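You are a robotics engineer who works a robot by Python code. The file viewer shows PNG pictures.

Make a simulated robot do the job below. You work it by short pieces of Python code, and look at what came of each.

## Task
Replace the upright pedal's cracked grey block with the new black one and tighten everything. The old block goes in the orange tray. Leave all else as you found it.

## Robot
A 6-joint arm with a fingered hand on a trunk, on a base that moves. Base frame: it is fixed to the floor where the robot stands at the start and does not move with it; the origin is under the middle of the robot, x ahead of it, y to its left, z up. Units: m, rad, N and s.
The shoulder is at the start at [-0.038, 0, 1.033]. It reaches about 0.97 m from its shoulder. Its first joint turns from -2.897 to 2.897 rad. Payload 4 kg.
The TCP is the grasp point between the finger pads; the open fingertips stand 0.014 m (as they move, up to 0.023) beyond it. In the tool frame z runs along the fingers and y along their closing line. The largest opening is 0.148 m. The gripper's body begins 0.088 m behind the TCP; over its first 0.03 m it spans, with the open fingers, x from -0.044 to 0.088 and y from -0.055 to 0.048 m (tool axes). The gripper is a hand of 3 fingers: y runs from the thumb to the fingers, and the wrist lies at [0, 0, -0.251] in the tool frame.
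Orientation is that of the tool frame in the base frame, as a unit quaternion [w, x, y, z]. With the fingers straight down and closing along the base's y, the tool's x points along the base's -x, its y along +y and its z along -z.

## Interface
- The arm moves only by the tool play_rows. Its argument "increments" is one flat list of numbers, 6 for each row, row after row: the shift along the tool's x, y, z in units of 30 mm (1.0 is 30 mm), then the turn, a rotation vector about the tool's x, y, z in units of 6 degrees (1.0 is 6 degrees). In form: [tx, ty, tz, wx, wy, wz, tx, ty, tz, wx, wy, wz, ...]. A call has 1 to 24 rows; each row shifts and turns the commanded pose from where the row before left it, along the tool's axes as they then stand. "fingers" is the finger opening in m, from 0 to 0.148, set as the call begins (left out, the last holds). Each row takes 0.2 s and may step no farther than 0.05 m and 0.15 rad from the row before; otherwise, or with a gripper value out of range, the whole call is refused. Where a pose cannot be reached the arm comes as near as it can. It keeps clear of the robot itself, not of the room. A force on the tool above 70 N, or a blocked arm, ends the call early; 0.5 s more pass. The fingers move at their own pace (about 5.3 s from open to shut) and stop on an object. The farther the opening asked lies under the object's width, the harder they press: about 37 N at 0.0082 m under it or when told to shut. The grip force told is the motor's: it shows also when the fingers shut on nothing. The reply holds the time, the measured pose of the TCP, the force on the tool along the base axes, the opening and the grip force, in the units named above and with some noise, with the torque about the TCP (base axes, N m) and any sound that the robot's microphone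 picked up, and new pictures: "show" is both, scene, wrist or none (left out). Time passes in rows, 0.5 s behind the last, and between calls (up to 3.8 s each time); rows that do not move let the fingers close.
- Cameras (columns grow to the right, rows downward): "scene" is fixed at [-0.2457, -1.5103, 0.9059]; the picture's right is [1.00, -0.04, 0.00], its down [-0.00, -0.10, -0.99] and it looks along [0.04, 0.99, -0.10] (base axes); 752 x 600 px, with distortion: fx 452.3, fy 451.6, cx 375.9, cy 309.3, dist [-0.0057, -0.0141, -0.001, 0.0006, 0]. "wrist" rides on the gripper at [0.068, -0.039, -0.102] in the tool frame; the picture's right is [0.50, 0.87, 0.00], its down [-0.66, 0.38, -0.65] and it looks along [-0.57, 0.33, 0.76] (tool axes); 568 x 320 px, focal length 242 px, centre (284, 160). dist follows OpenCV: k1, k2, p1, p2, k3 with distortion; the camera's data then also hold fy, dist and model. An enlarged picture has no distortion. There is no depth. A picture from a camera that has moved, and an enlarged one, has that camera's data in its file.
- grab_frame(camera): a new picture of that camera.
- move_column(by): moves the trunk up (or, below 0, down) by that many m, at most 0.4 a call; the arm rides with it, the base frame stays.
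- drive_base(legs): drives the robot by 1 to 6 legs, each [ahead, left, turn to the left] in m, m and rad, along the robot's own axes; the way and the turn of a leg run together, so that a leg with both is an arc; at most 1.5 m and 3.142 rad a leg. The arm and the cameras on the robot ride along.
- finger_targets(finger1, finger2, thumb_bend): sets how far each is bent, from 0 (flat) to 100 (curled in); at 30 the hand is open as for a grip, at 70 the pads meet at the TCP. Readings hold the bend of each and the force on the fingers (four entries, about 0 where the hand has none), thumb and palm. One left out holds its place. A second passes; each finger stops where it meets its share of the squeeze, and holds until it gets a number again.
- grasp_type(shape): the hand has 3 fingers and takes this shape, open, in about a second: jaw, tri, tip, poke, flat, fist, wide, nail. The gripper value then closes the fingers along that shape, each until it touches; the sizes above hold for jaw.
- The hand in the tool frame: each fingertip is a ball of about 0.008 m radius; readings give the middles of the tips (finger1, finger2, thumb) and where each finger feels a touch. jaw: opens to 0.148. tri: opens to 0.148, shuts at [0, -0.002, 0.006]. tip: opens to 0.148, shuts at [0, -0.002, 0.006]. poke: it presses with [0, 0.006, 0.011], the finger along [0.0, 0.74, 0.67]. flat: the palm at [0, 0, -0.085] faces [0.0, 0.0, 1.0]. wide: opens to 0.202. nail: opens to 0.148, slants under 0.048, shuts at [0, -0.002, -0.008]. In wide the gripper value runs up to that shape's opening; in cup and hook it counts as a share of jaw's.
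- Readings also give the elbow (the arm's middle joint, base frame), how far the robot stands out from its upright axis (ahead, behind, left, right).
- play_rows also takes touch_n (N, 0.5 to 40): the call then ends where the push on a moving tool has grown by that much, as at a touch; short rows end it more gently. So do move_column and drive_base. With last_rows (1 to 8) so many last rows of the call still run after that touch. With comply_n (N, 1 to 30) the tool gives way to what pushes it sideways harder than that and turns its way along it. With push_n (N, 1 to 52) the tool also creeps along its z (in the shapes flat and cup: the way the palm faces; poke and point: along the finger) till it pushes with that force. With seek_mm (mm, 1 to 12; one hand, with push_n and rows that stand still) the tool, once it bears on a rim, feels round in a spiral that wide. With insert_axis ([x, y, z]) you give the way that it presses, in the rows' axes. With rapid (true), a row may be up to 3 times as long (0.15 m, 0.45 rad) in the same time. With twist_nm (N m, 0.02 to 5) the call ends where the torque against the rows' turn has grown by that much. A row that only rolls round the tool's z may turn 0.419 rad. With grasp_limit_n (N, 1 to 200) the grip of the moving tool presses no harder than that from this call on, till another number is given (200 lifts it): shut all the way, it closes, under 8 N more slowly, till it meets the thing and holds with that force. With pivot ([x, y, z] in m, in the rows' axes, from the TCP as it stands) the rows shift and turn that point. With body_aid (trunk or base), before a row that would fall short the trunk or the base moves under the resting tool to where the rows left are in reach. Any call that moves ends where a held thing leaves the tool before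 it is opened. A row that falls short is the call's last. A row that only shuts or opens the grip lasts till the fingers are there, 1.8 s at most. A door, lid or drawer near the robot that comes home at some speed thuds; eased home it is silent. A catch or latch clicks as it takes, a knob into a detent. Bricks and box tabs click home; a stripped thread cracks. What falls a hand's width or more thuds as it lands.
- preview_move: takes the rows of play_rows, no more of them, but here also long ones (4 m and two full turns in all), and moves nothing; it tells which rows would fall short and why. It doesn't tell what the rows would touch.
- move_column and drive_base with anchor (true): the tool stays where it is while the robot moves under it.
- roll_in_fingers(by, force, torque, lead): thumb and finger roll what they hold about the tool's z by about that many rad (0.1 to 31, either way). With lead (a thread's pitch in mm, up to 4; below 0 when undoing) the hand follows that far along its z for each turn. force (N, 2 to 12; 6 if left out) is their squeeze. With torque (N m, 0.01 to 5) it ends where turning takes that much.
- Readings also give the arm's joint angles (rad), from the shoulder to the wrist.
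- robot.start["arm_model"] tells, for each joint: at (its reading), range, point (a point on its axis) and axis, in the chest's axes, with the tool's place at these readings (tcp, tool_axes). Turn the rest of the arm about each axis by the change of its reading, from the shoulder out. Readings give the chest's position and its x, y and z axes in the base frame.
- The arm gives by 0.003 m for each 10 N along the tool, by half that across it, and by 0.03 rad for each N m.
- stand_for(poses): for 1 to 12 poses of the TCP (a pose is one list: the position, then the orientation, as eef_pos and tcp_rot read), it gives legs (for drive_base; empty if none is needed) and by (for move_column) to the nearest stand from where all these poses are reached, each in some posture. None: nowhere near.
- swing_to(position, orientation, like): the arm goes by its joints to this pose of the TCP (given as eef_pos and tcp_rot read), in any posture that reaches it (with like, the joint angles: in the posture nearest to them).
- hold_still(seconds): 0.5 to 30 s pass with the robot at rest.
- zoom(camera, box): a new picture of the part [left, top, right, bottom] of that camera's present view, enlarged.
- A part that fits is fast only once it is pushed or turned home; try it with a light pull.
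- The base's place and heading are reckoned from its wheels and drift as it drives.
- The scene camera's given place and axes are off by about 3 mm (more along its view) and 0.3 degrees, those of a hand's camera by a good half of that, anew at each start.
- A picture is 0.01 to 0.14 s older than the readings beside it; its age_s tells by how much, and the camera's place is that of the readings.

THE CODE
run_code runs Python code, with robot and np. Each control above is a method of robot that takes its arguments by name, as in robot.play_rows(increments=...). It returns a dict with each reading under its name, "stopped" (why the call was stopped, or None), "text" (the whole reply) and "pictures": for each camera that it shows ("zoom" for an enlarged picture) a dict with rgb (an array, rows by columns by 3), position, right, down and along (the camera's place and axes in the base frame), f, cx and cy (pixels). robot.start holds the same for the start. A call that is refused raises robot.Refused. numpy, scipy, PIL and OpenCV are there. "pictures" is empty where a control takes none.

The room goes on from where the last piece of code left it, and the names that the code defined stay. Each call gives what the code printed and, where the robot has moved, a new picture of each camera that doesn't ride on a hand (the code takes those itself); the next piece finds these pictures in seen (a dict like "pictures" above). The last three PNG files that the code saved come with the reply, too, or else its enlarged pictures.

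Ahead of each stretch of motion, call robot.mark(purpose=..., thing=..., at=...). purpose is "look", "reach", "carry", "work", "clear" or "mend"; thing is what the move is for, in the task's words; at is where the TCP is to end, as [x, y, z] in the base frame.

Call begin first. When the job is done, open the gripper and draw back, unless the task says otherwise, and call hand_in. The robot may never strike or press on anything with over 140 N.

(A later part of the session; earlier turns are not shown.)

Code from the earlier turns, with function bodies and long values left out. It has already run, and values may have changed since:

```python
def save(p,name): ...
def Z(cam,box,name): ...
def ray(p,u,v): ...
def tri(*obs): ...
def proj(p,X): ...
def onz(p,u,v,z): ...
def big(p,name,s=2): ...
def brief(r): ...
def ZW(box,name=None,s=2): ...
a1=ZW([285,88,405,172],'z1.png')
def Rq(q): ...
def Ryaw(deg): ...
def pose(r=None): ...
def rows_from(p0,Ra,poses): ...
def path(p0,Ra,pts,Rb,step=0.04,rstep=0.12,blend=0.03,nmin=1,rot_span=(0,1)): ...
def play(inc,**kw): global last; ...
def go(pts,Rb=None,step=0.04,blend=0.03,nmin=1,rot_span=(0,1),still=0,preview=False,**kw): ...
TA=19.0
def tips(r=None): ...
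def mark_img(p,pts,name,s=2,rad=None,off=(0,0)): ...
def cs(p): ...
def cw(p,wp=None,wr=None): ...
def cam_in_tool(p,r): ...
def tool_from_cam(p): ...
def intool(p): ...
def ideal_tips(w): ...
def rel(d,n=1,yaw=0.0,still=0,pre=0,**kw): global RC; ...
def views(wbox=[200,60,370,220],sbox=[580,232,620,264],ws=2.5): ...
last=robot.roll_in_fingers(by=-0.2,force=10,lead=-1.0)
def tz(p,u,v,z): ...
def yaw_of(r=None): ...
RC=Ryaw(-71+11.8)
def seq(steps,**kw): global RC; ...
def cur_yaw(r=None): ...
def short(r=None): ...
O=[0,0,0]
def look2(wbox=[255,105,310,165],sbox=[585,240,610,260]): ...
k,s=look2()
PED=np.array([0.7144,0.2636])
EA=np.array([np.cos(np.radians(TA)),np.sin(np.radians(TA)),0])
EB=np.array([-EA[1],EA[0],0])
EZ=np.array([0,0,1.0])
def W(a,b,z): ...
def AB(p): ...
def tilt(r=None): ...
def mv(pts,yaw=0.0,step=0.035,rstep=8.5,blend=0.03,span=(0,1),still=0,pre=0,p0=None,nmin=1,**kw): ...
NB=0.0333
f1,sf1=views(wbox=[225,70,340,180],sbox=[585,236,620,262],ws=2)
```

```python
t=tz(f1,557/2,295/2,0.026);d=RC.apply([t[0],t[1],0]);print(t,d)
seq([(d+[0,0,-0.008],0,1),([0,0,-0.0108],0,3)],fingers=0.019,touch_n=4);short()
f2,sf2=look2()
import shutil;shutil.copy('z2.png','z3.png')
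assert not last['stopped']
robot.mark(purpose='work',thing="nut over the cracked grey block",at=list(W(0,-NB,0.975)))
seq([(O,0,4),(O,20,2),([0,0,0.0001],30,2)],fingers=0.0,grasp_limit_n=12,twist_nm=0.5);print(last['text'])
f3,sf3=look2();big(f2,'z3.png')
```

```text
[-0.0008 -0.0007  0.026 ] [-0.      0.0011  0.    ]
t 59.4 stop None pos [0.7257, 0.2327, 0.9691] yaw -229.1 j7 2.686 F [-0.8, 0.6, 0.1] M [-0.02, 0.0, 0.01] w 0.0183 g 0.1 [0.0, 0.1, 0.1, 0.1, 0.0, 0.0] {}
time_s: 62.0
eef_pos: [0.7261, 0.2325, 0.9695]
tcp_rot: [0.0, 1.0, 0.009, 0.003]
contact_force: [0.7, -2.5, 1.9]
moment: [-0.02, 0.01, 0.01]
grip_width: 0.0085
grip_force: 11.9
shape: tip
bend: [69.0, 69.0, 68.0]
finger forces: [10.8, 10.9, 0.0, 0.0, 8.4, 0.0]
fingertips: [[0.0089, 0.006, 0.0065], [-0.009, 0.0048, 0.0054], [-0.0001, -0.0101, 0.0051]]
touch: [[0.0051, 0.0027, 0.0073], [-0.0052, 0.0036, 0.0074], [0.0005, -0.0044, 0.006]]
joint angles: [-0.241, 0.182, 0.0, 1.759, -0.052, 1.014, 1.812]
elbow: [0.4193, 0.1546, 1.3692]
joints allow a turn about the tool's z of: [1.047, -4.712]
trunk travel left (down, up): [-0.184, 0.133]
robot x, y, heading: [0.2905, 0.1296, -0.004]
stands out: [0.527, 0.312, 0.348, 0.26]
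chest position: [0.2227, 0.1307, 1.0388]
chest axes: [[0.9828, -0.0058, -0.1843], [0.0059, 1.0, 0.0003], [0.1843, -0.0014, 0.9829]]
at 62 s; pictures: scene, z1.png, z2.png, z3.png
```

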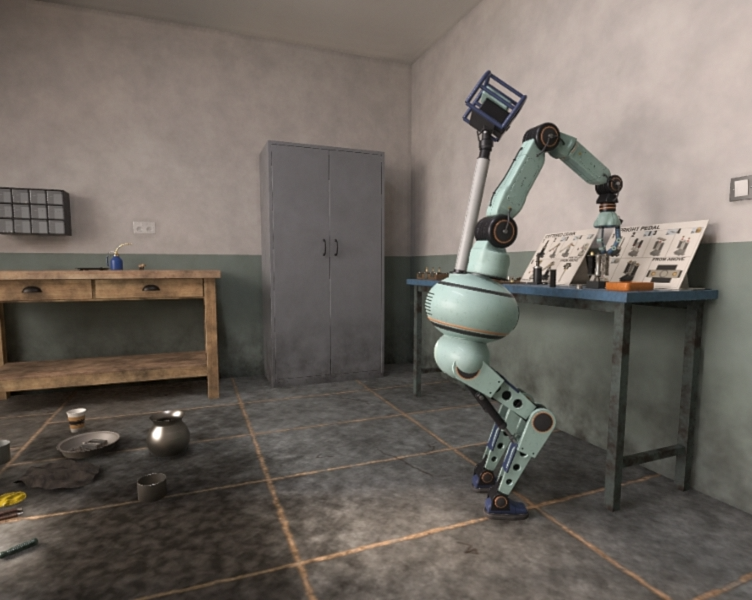

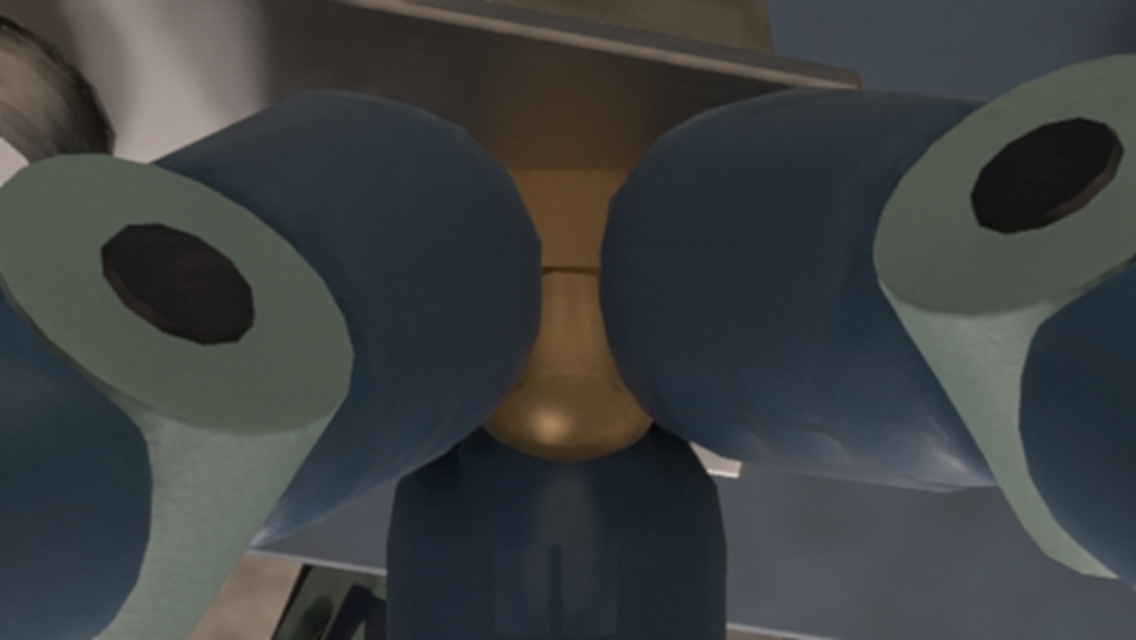

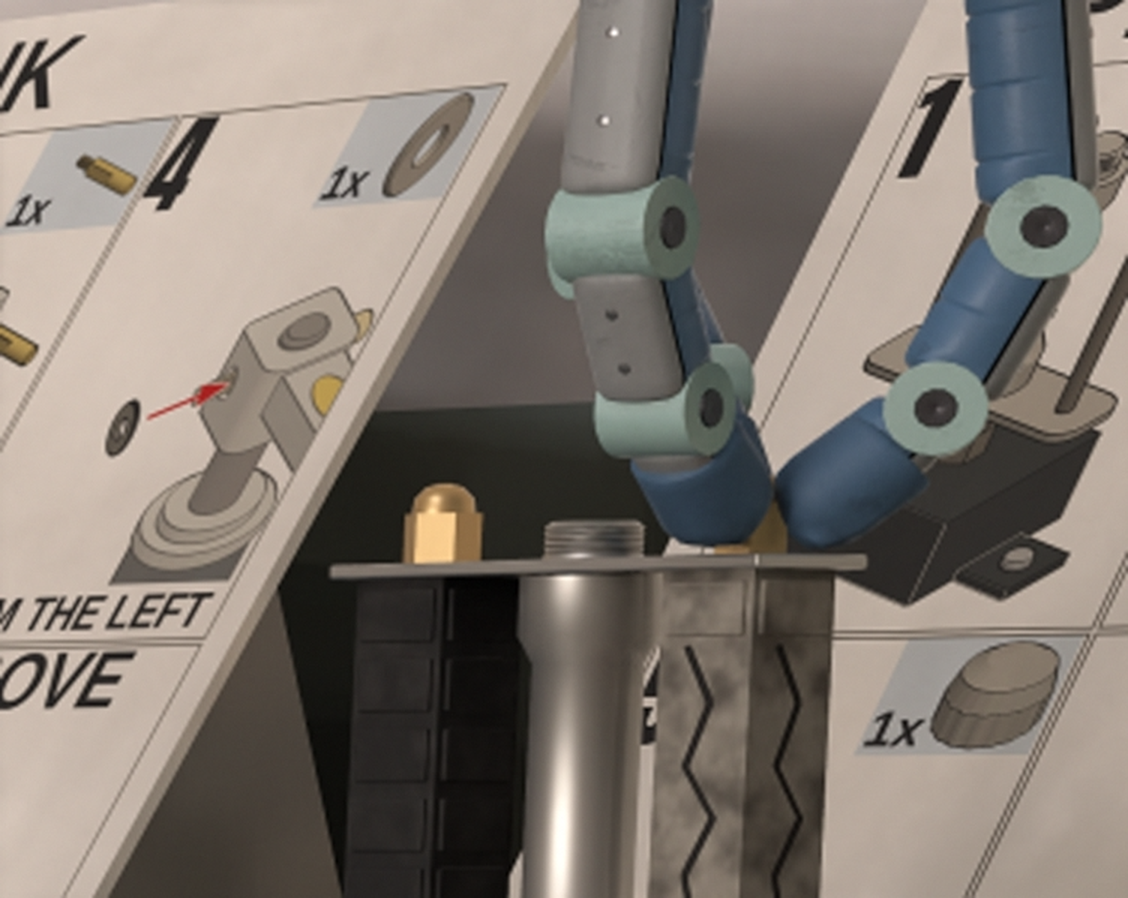

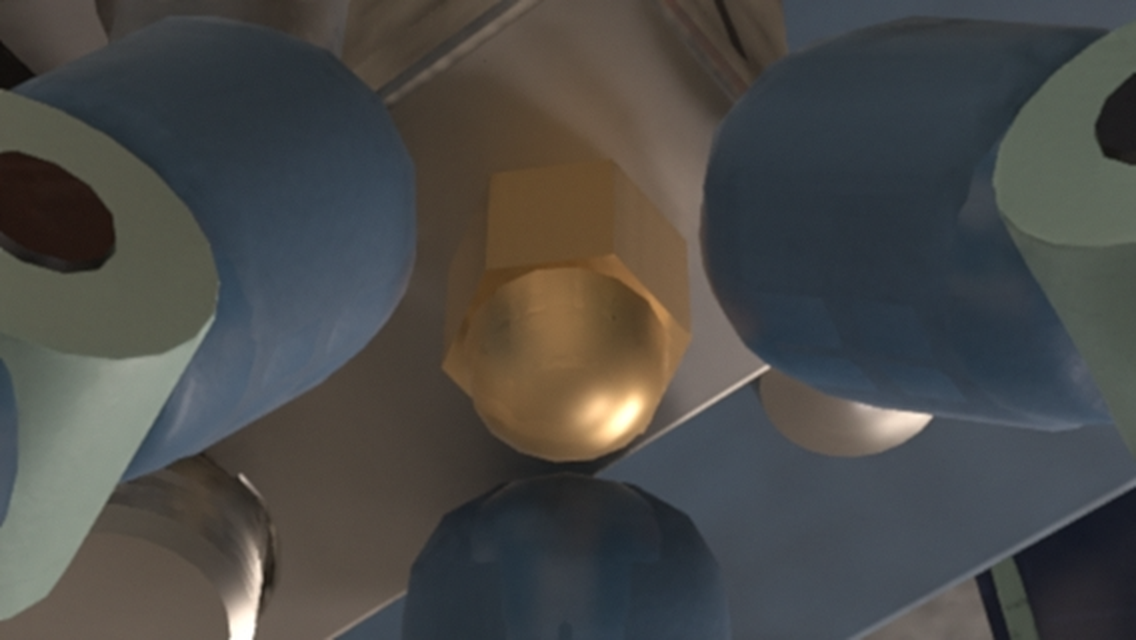

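```python
seq([([0,0,0.0008],265,12),([0,0,0.0015],0,1),(O,0,2)],twist_nm=0.3);short()
nGturn=315
def undo_cycle(lim=8,sw=320,open_w=0.018):
    seq([(O,0,1),([0,0,0.0015],0,1),(O,-sw,14),([0,0,-0.0033],0,1)],fingers=open_w);short()
    if last['stopped']: return False
    seq([(O,0,3),([0,0,0.0008],sw,14),([0,0,0.0015],0,1),(O,0,2)],fingers=0.0,grasp_limit_n=lim,twist_nm=0.25);short()
    return not(last['stopped'] or last['mean force'][2]>-0.9)
k,s=look2(sbox=[590,240,615,260]);shutil.copy('z2.png','z3.png')
if not last['stopped']:
    undo_cycle();nGturn+=320
k,s=look2(sbox=[590,240,615,260])
```

```text
t 65.2 stop None pos [0.7259, 0.2327, 0.9737] yaw 85.9 j7 -2.808 F [-0.62, 0.06, -0.98] M [0.01, -0.01, 0.02] w 0.007 g 8.1 [7.2, 6.4, 0.0, 0.0, 6.2, 0.0] {}
t 69.6 stop None pos [0.7267, 0.2328, 0.9701] yaw -234.4 j7 2.78 F [0.3, 0.5, 1.2] M [0.01, -0.05, -0.01] w 0.0188 g 0.0 [0.1, 0.0, 0.0, 0.0, 0.0, 0.0] {}
t 74.3 stop None pos [0.7256, 0.2319, 0.9725] yaw 86.0 j7 -2.813 F [1.64, -0.86, -0.63] M [0.02, 0.02, -0.01] w 0.0083 g 7.6 [5.1, 5.2, 0.0, 0.0, 6.4, 0.1] {}
at 74 s; pictures: scene, z3.png, z1.png, z2.png
```

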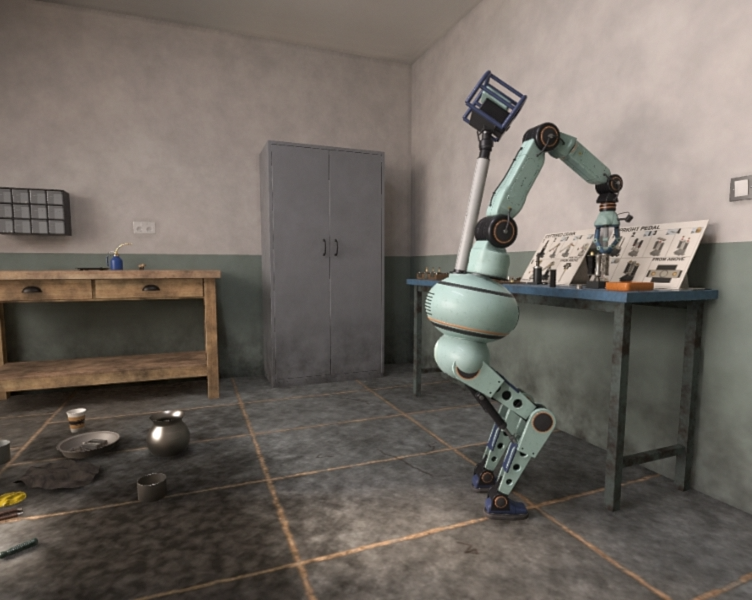

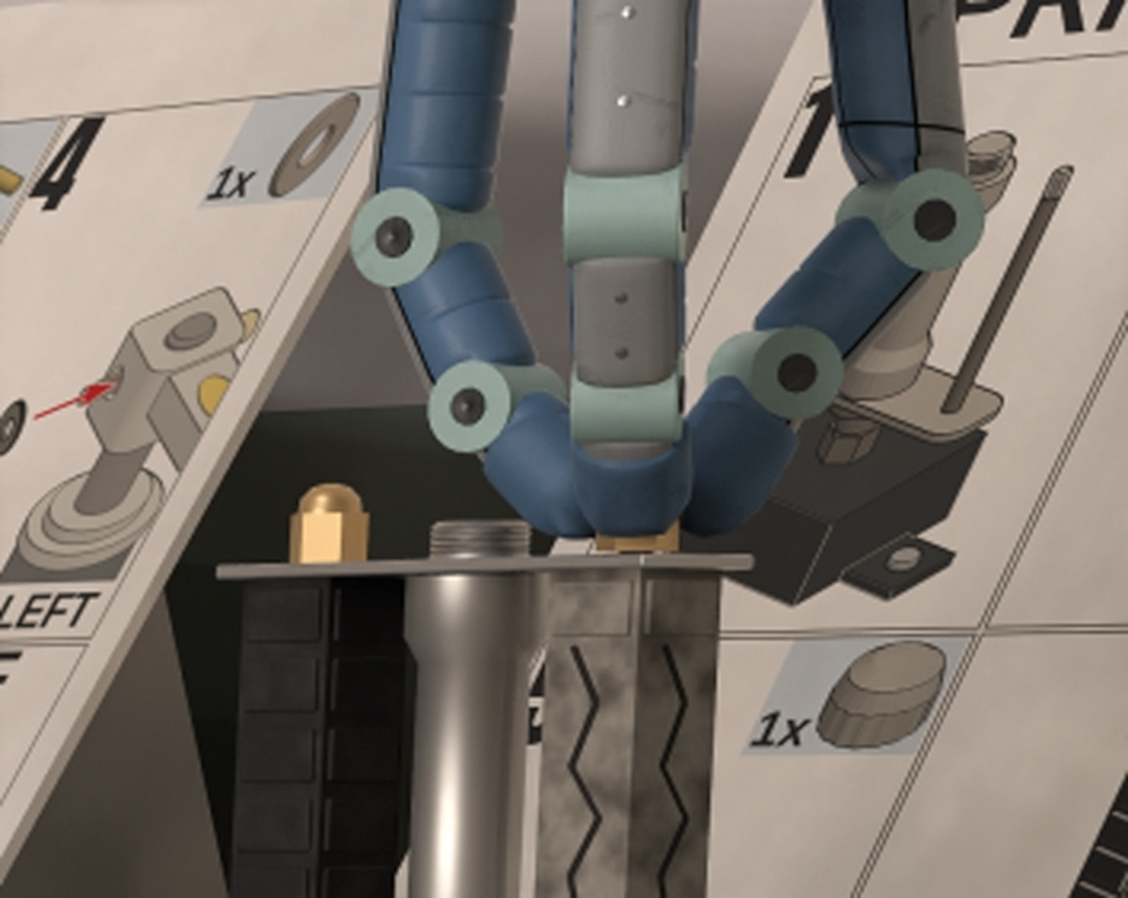

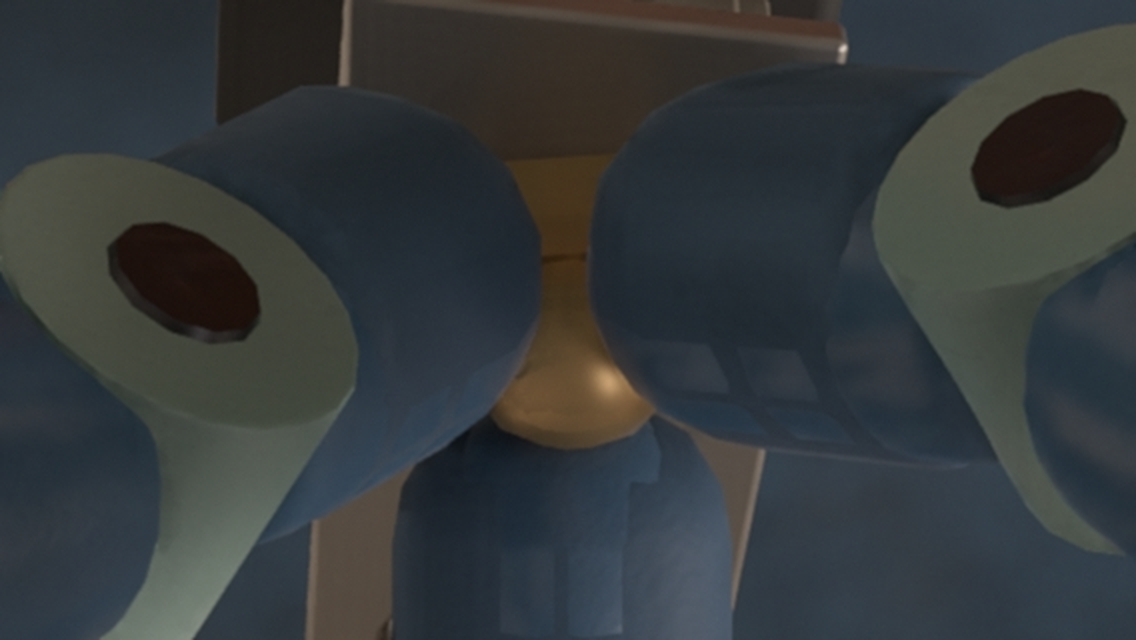

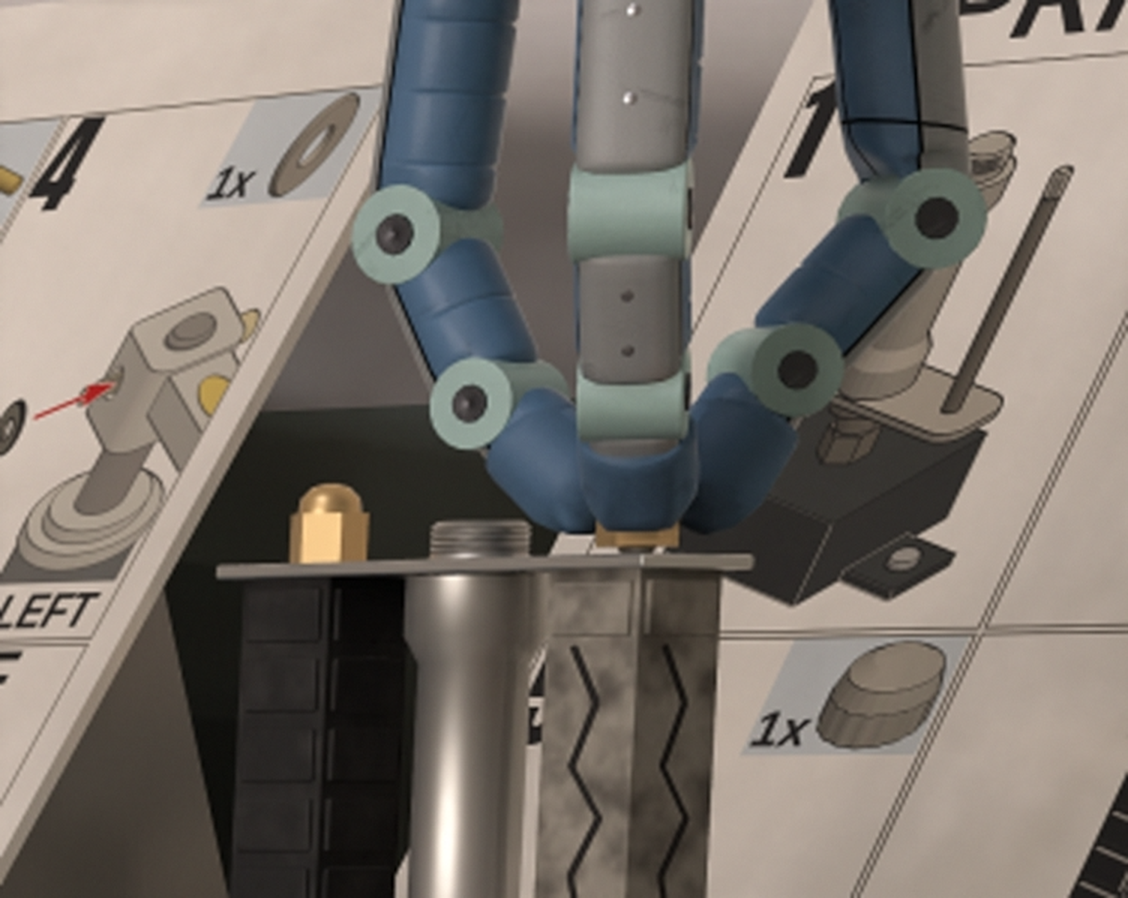

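```python
def nut_gap(side):
    s=robot.zoom(camera='scene',box=[590,240,615,260])['pictures']['zoom'];im=np.asarray(s['rgb']).astype(float)
    u0,u1,v0=(400,452,555/1.5) if side=='G' else (194,246,564/1.5)
    c=np.clip((im[300:380,u0:u1,0]-im[300:380,u0:u1,2])/(im[300:380,u0:u1,0]+20),0,1)
    m=(c>0.3).mean(axis=1);rows=np.where(m>0.3)[0]
    return (v0-(300+rows.max()+1))*0.267 if len(rows) else None
gp=nut_gap('G');print(gp)
for i in range(4):
    undo_cycle(sw=300);nGturn+=300
    g2=nut_gap('G');print('turns',nGturn/360,'gap',g2)
    if last['stopped'] or g2 is None or g2-gp>1.35 or g2-gp<0.4: break
    gp=g2
k,s=look2(sbox=[590,240,615,260])
```

```text
1.335
t 78.7 stop None pos [0.7254, 0.2316, 0.9723] yaw -214.3 j7 2.431 F [-0.5, 0.4, -0.1] M [-0.03, -0.04, 0.0] w 0.0191 g 0.0 [0.0, 0.0, 0.0, 0.0, 0.1, 0.1] {}
t 83.4 stop None pos [0.7256, 0.2307, 0.9735] yaw 85.9 j7 -2.813 F [-0.52, -0.45, -2.47] M [-0.01, -0.03, 0.0] w 0.0077 g 7.9 [5.8, 5.7, 0.1, 0.1, 5.7, 0.0] {}
turns 2.5972222222222223 gap 1.8690000000000002
t 87.8 stop None pos [0.7249, 0.2325, 0.974] yaw -214.4 j7 2.435 F [-0.1, -0.2, 0.2] M [-0.02, -0.03, -0.03] w 0.0187 g 0.0 [0.0, 0.0, 0.0, 0.0, 0.0, 0.0] {}
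t 92.6 stop None pos [0.7264, 0.2343, 0.9757] yaw 85.8 j7 -2.805 F [-0.31, -0.62, -2.22] M [-0.02, -0.02, -0.02] w 0.0087 g 8.3 [5.2, 5.3, 0.1, 0.1, 4.7, 0.1] {}
turns 3.4305555555555554 gap 2.67
t 97.1 stop None pos [0.7262, 0.233, 0.9749] yaw -214.4 j7 2.433 F [0.0, -0.2, -0.6] M [0.0, -0.01, -0.01] w 0.019 g 0.0 [0.1, 0.1, 0.0, 0.1, 0.0, 0.1] {}
t 102.1 stop None pos [0.7262, 0.2326, 0.9764] yaw 85.9 j7 -2.815 F [0.62, -0.8, -0.43] M [0.0, 0.02, 0.02] w 0.006 g 5.3 [5.9, 4.5, 0.1, 0.0, 6.1, 0.0] {}
turns 4.263888888888889 gap 4.272
at 102 s; pictures: scene, z1.png, z2.png
```

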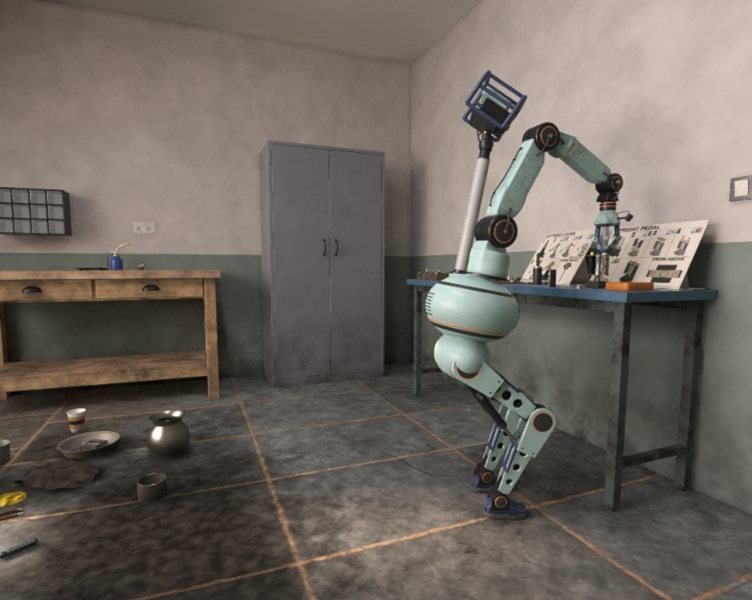

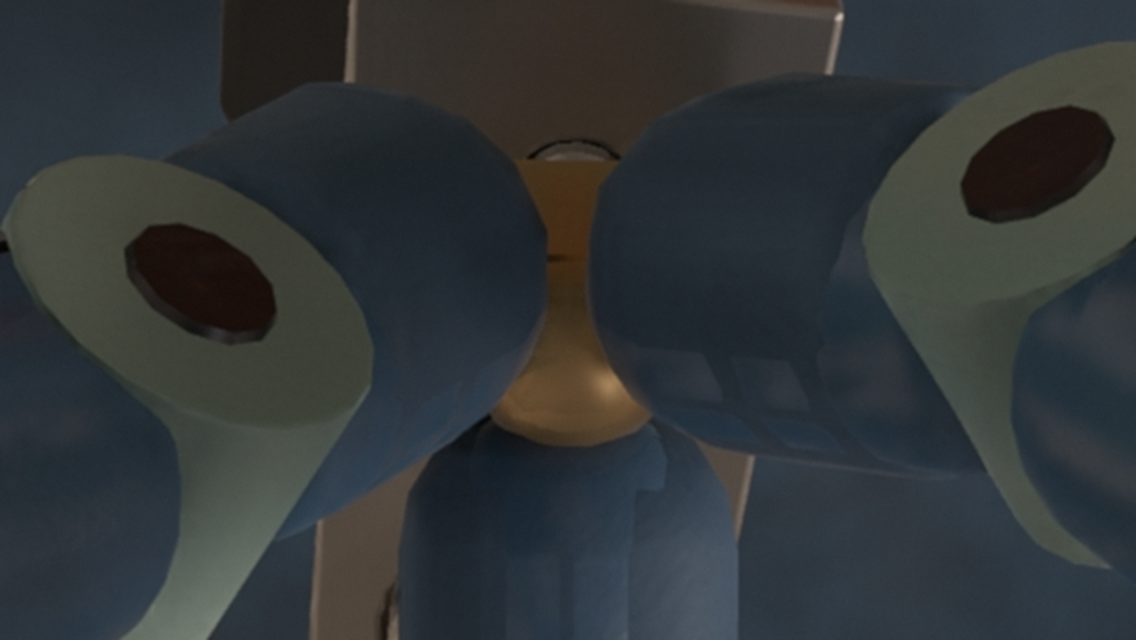

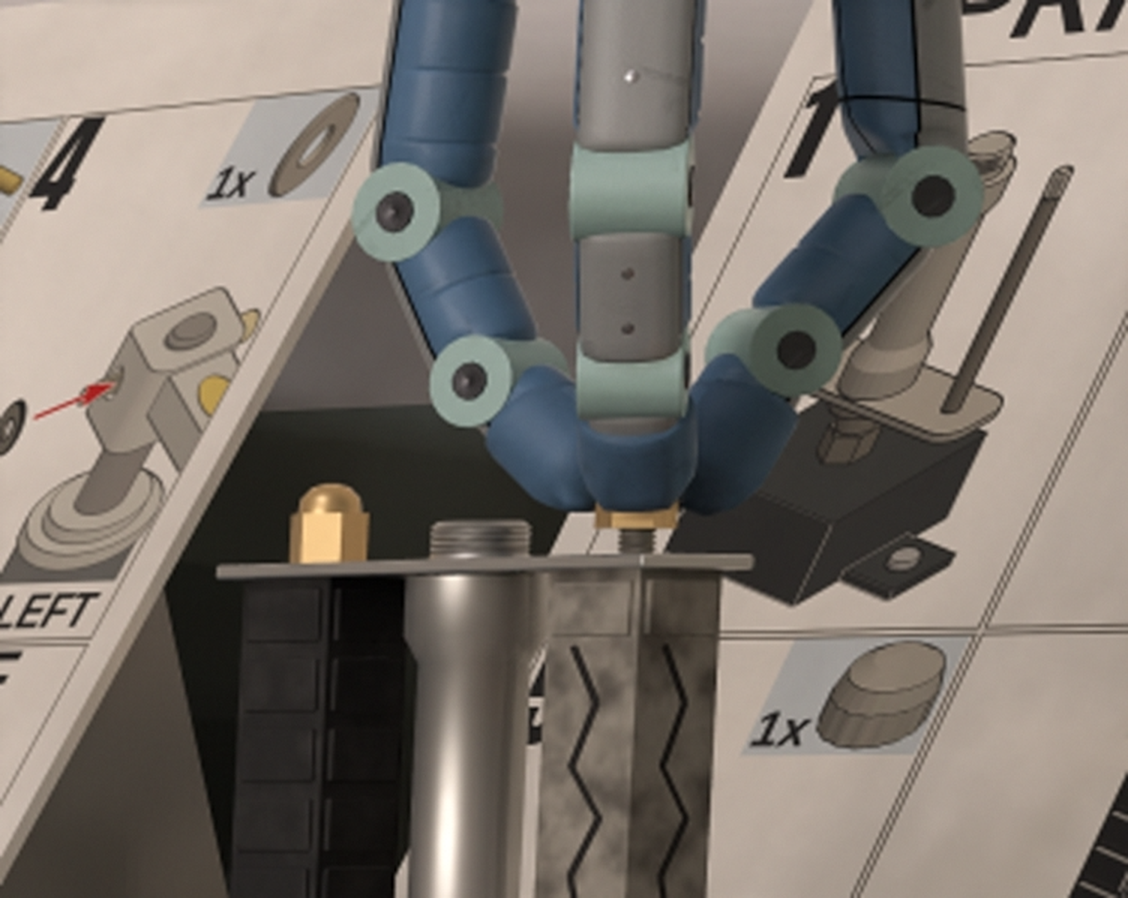

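```python
r_nGfree=last;k_nGfree=k
PG=(-0.095,-0.055);PB=(-0.095,0.055)
robot.mark(purpose='carry',thing="nut over the cracked grey block",at=list(W(*PG,0.838)))
seq([([0,0,0.003],0,2),([0,0,0.009],0,2)],touch_n=3);short()
k,s=look2(sbox=[590,240,615,260])
```

```text
t 103.3 stop None pos [0.7257, 0.2332, 0.9899] yaw 85.9 j7 -2.812 F [-0.1, -0.3, 0.8] M [0.01, -0.02, 0.01] w 0.006 g 5.2 [4.3, 3.9, 0.1, 0.0, 4.9, 0.0] {}
at 103 s; pictures: scene, z1.png, z2.png
```

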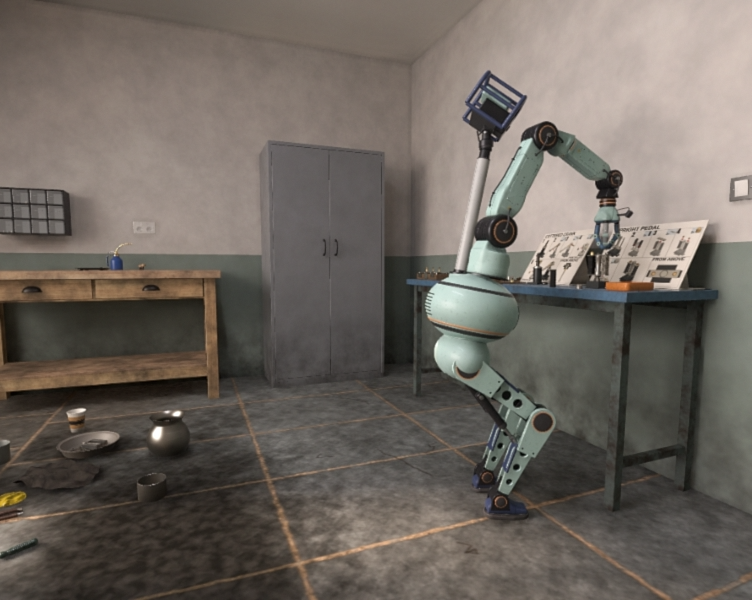

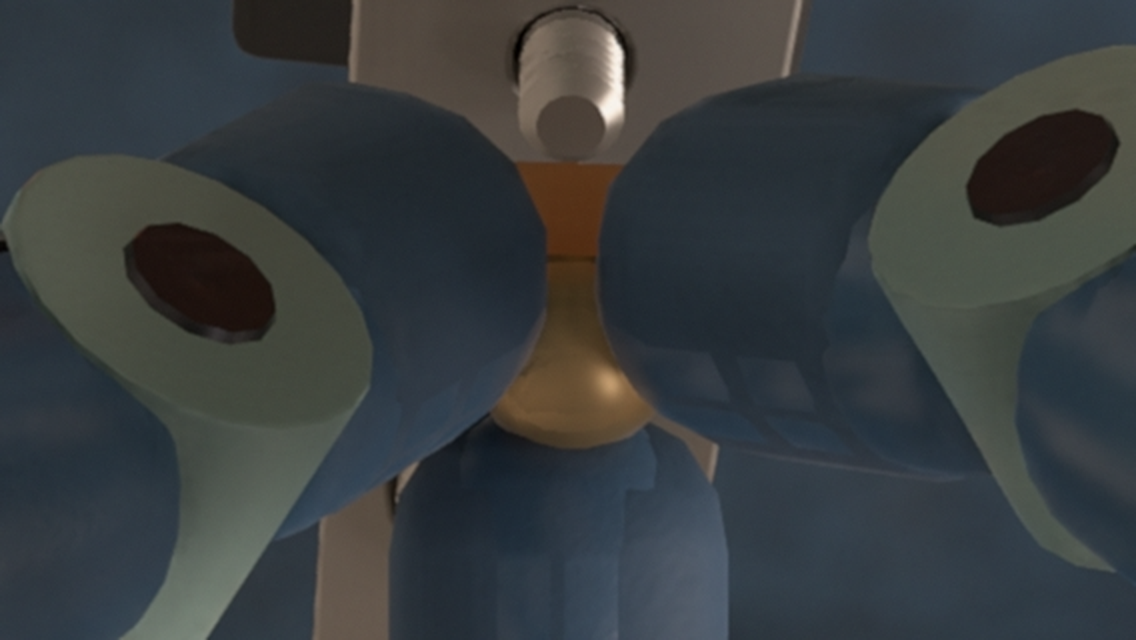

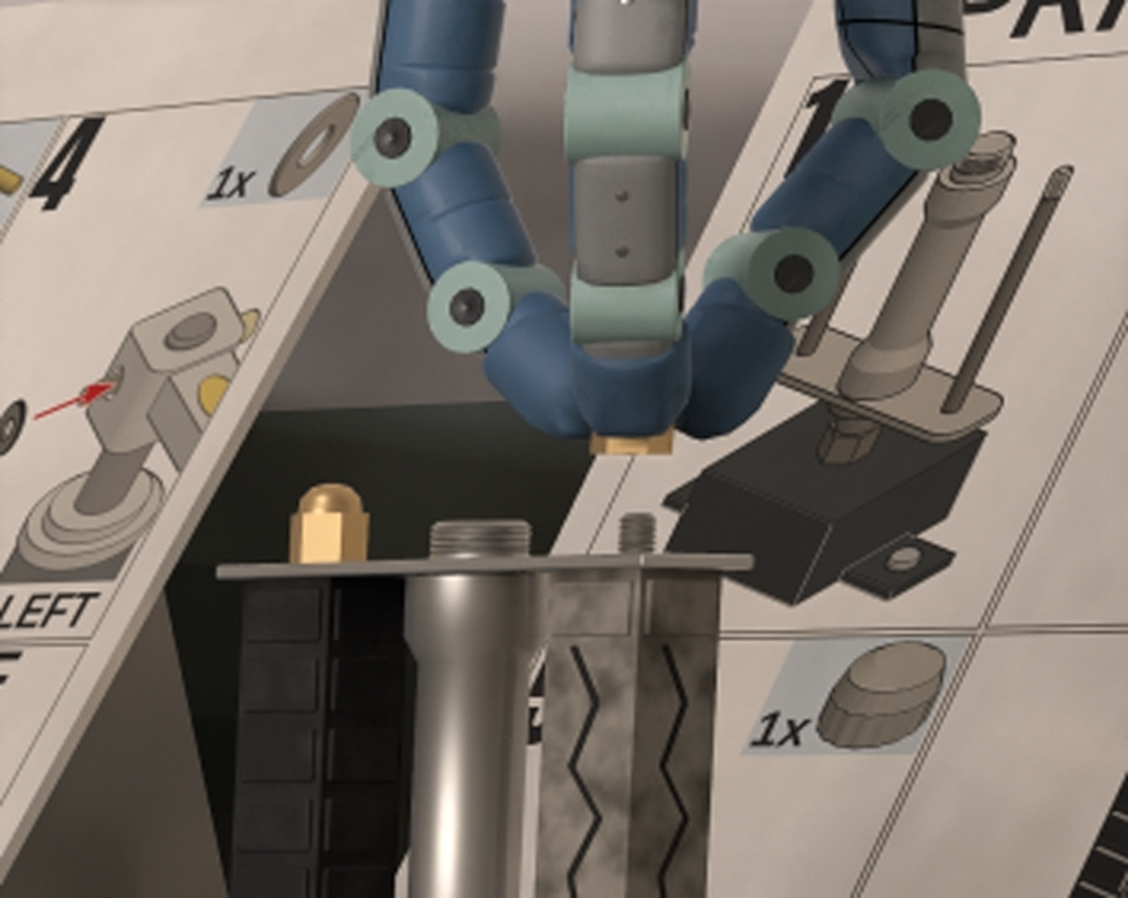

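```python
k_refG,s_refG,r_refG=k,s,last
for u,v in [(392,104),(780,170),(580,598),(240,548)]: print(AB(onz(cw(a1),u/2,v/2,0.849)))
mv([W(*PG,0.99),W(*PG,0.845)],yaw=-157);short()
seq([([0,0,-0.003],0,1),([0,0,-0.0075],0,6)],touch_n=1.5);short()
r_nGpark=last
assert last['stopped'] and abs(last['eef_pos'][2]-0.838)<0.003
robot.mark(purpose='clear',thing="nut over the cracked grey block",at=list(W(*PG,0.838)))
seq([(O,0,1)],fingers=0.020);short()
kG=ZW([255,105,310,165],'z3.png',2)
robot.mark(purpose='reach',thing="nut over the sound block",at=list(W(0,NB,0.971)))
mv([W(*PG,1.0),W(0,NB,1.01),W(0,NB,0.988)],yaw=-150,span=(0.15,1));short();print(tilt())
f1,sf1=views(wbox=[225,70,340,180],sbox=[585,236,620,262],ws=2)
```

```text
[-0.0782 -0.2045  0.849 ]
[-0.0788 -0.109   0.849 ]
[ 0.0608 -0.1075  0.849 ]
[ 0.0605 -0.2075  0.849 ]
t 107.6 stop None pos [0.6422, 0.1814, 0.8444] yaw -70.9 j7 -0.148 F [0.1, 0.5, -0.2] M [0.0, -0.03, -0.02] w 0.0066 g 5.7 [4.5, 4.0, 0.0, 0.0, 4.7, 0.0] {}
t 109.3 stop stopped in row 6: the force on the tool changed by as much as was asked; the commanded pose now lies on the row's line, as far along as the tool got pos [0.6418, 0.1808, 0.8365] yaw -71.0 j7 -0.152 F [-0.3, 0.3, 2.1] M [0.02, 0.0, 0.0] w 0.008 g 6.7 [6.0, 5.1, 0.0, 0.0, 5.8, 0.0] {}
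t 110.2 stop None pos [0.6417, 0.1808, 0.8361] yaw -71.0 j7 -0.152 F [-0.06, -0.2, 0.68] M [-0.01, -0.04, 0.04] w 0.0198 g 0.0 [0.0, 0.0, 0.0, 0.0, 0.0, 0.1] {}
t 114.8 stop None pos [0.7043, 0.296, 0.9896] yaw -221.3 j7 2.719 F [0.3, -0.5, 0.5] M [-0.05, -0.01, 0.0] w 0.0205 g 0.1 [0.1, 0.1, 0.1, 0.1, 0.0, 0.1] {}
[ 0.0016 -0.007 ]
at 115 s; pictures: scene, z3.png, z1.png, z2.png
```

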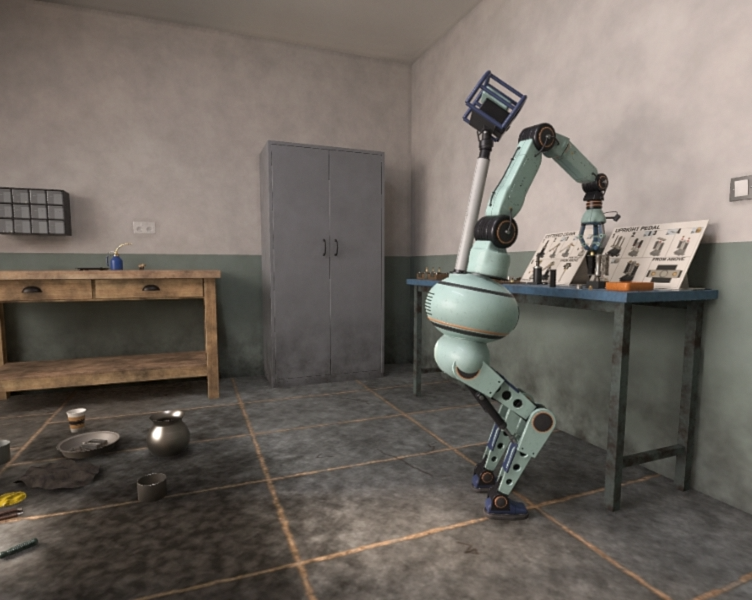

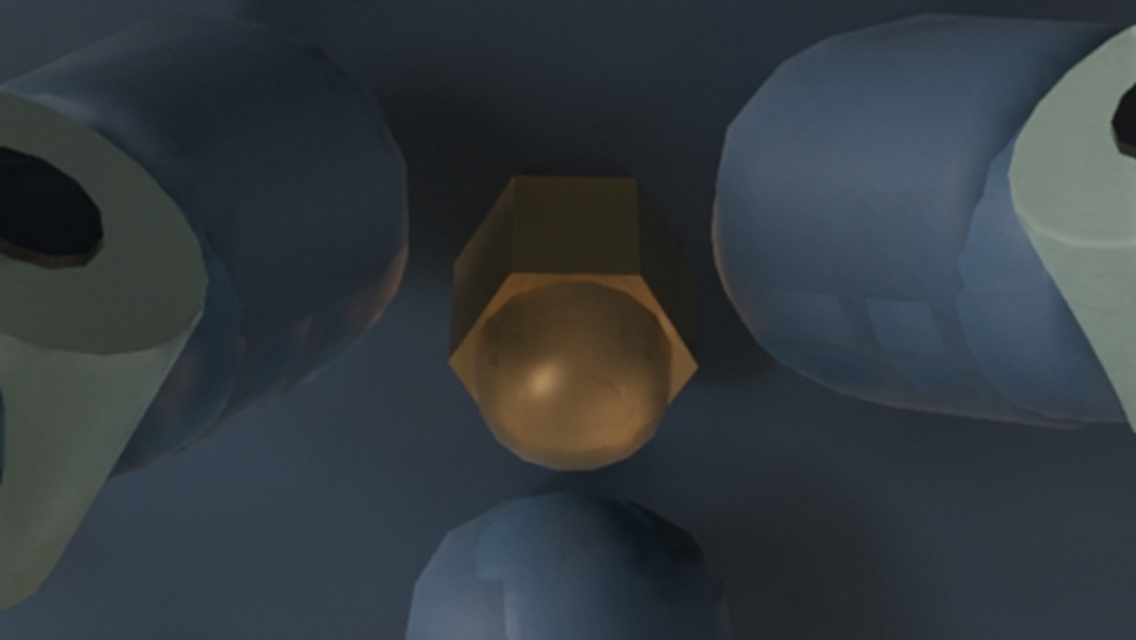

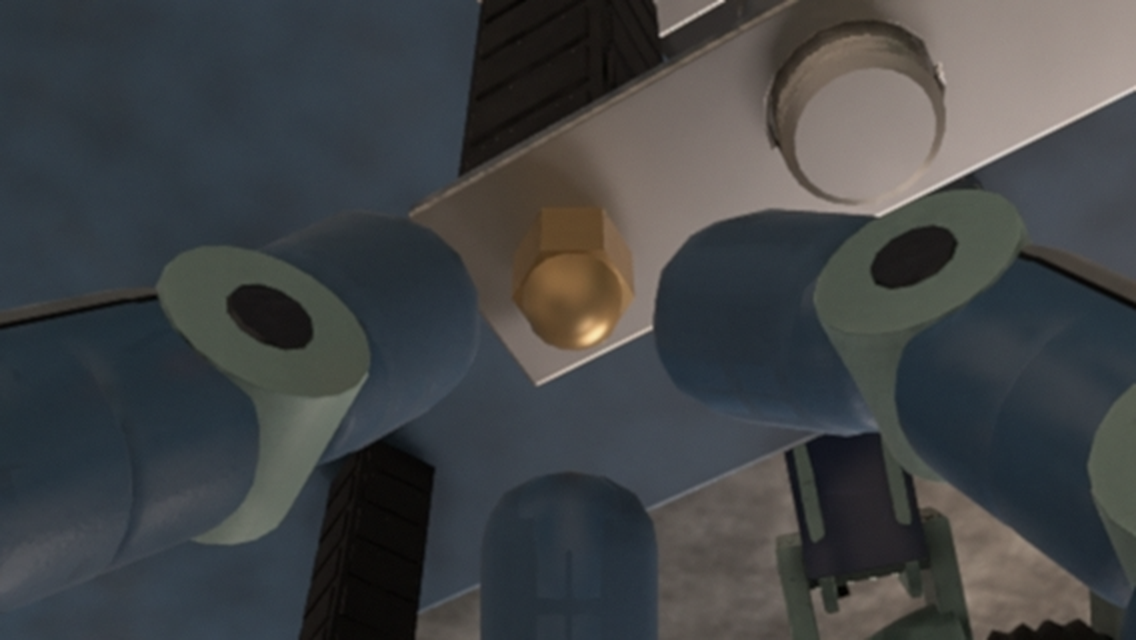

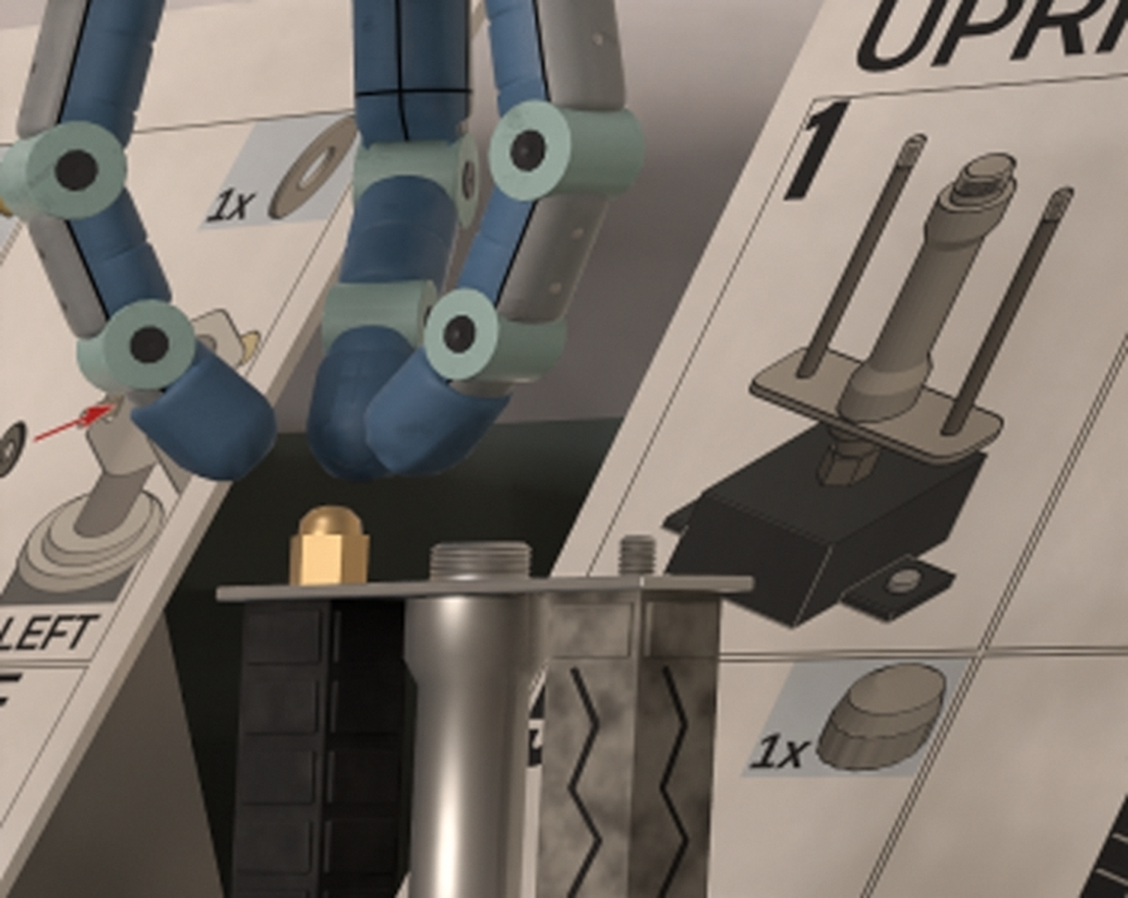

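```python
t=tz(f1,573/2,299/2,0.0246);d=RC.apply([t[0],t[1],0]);print(t,d)
seq([(d*0.8+[0,0,-0.007],0,1),([0,0,-0.0106],0,3)],touch_n=4);short()
assert not last['stopped']
f2=ZW([255,105,310,165],'z3.png',2)
robot.mark(purpose='work',thing="nut over the sound block",at=list(W(0,NB,0.975)))
seq([(O,0,3),(O,15,1),([0,0,0.0007],300,13),(O,0,1)],fingers=0.0,grasp_limit_n=12,twist_nm=0.4);short()
nBturn=315;gp=nut_gap('B');print(gp)
k,s=look2(sbox=[582,240,607,260])
```

```text
[0.0004 0.0006 0.0246] [-0.0001 -0.0007  0.    ]
t 116.1 stop None pos [0.7031, 0.2944, 0.9728] yaw -221.1 j7 2.716 F [0.4, 0.0, -0.1] M [0.01, 0.01, 0.01] w 0.0205 g 0.1 [0.1, 0.0, 0.1, 0.0, 0.0, 0.1] {}
t 121.0 stop None pos [0.7032, 0.2946, 0.9741] yaw -265.9 j7 -2.794 F [-1.0, 0.4, 3.0] M [-0.02, 0.0, -0.02] w 0.0065 g 12.0 [10.4, 9.8, 0.1, 0.1, 8.2, 0.1] {}
0.534
at 121 s; pictures: scene, z3.png, z1.png, z2.png
```

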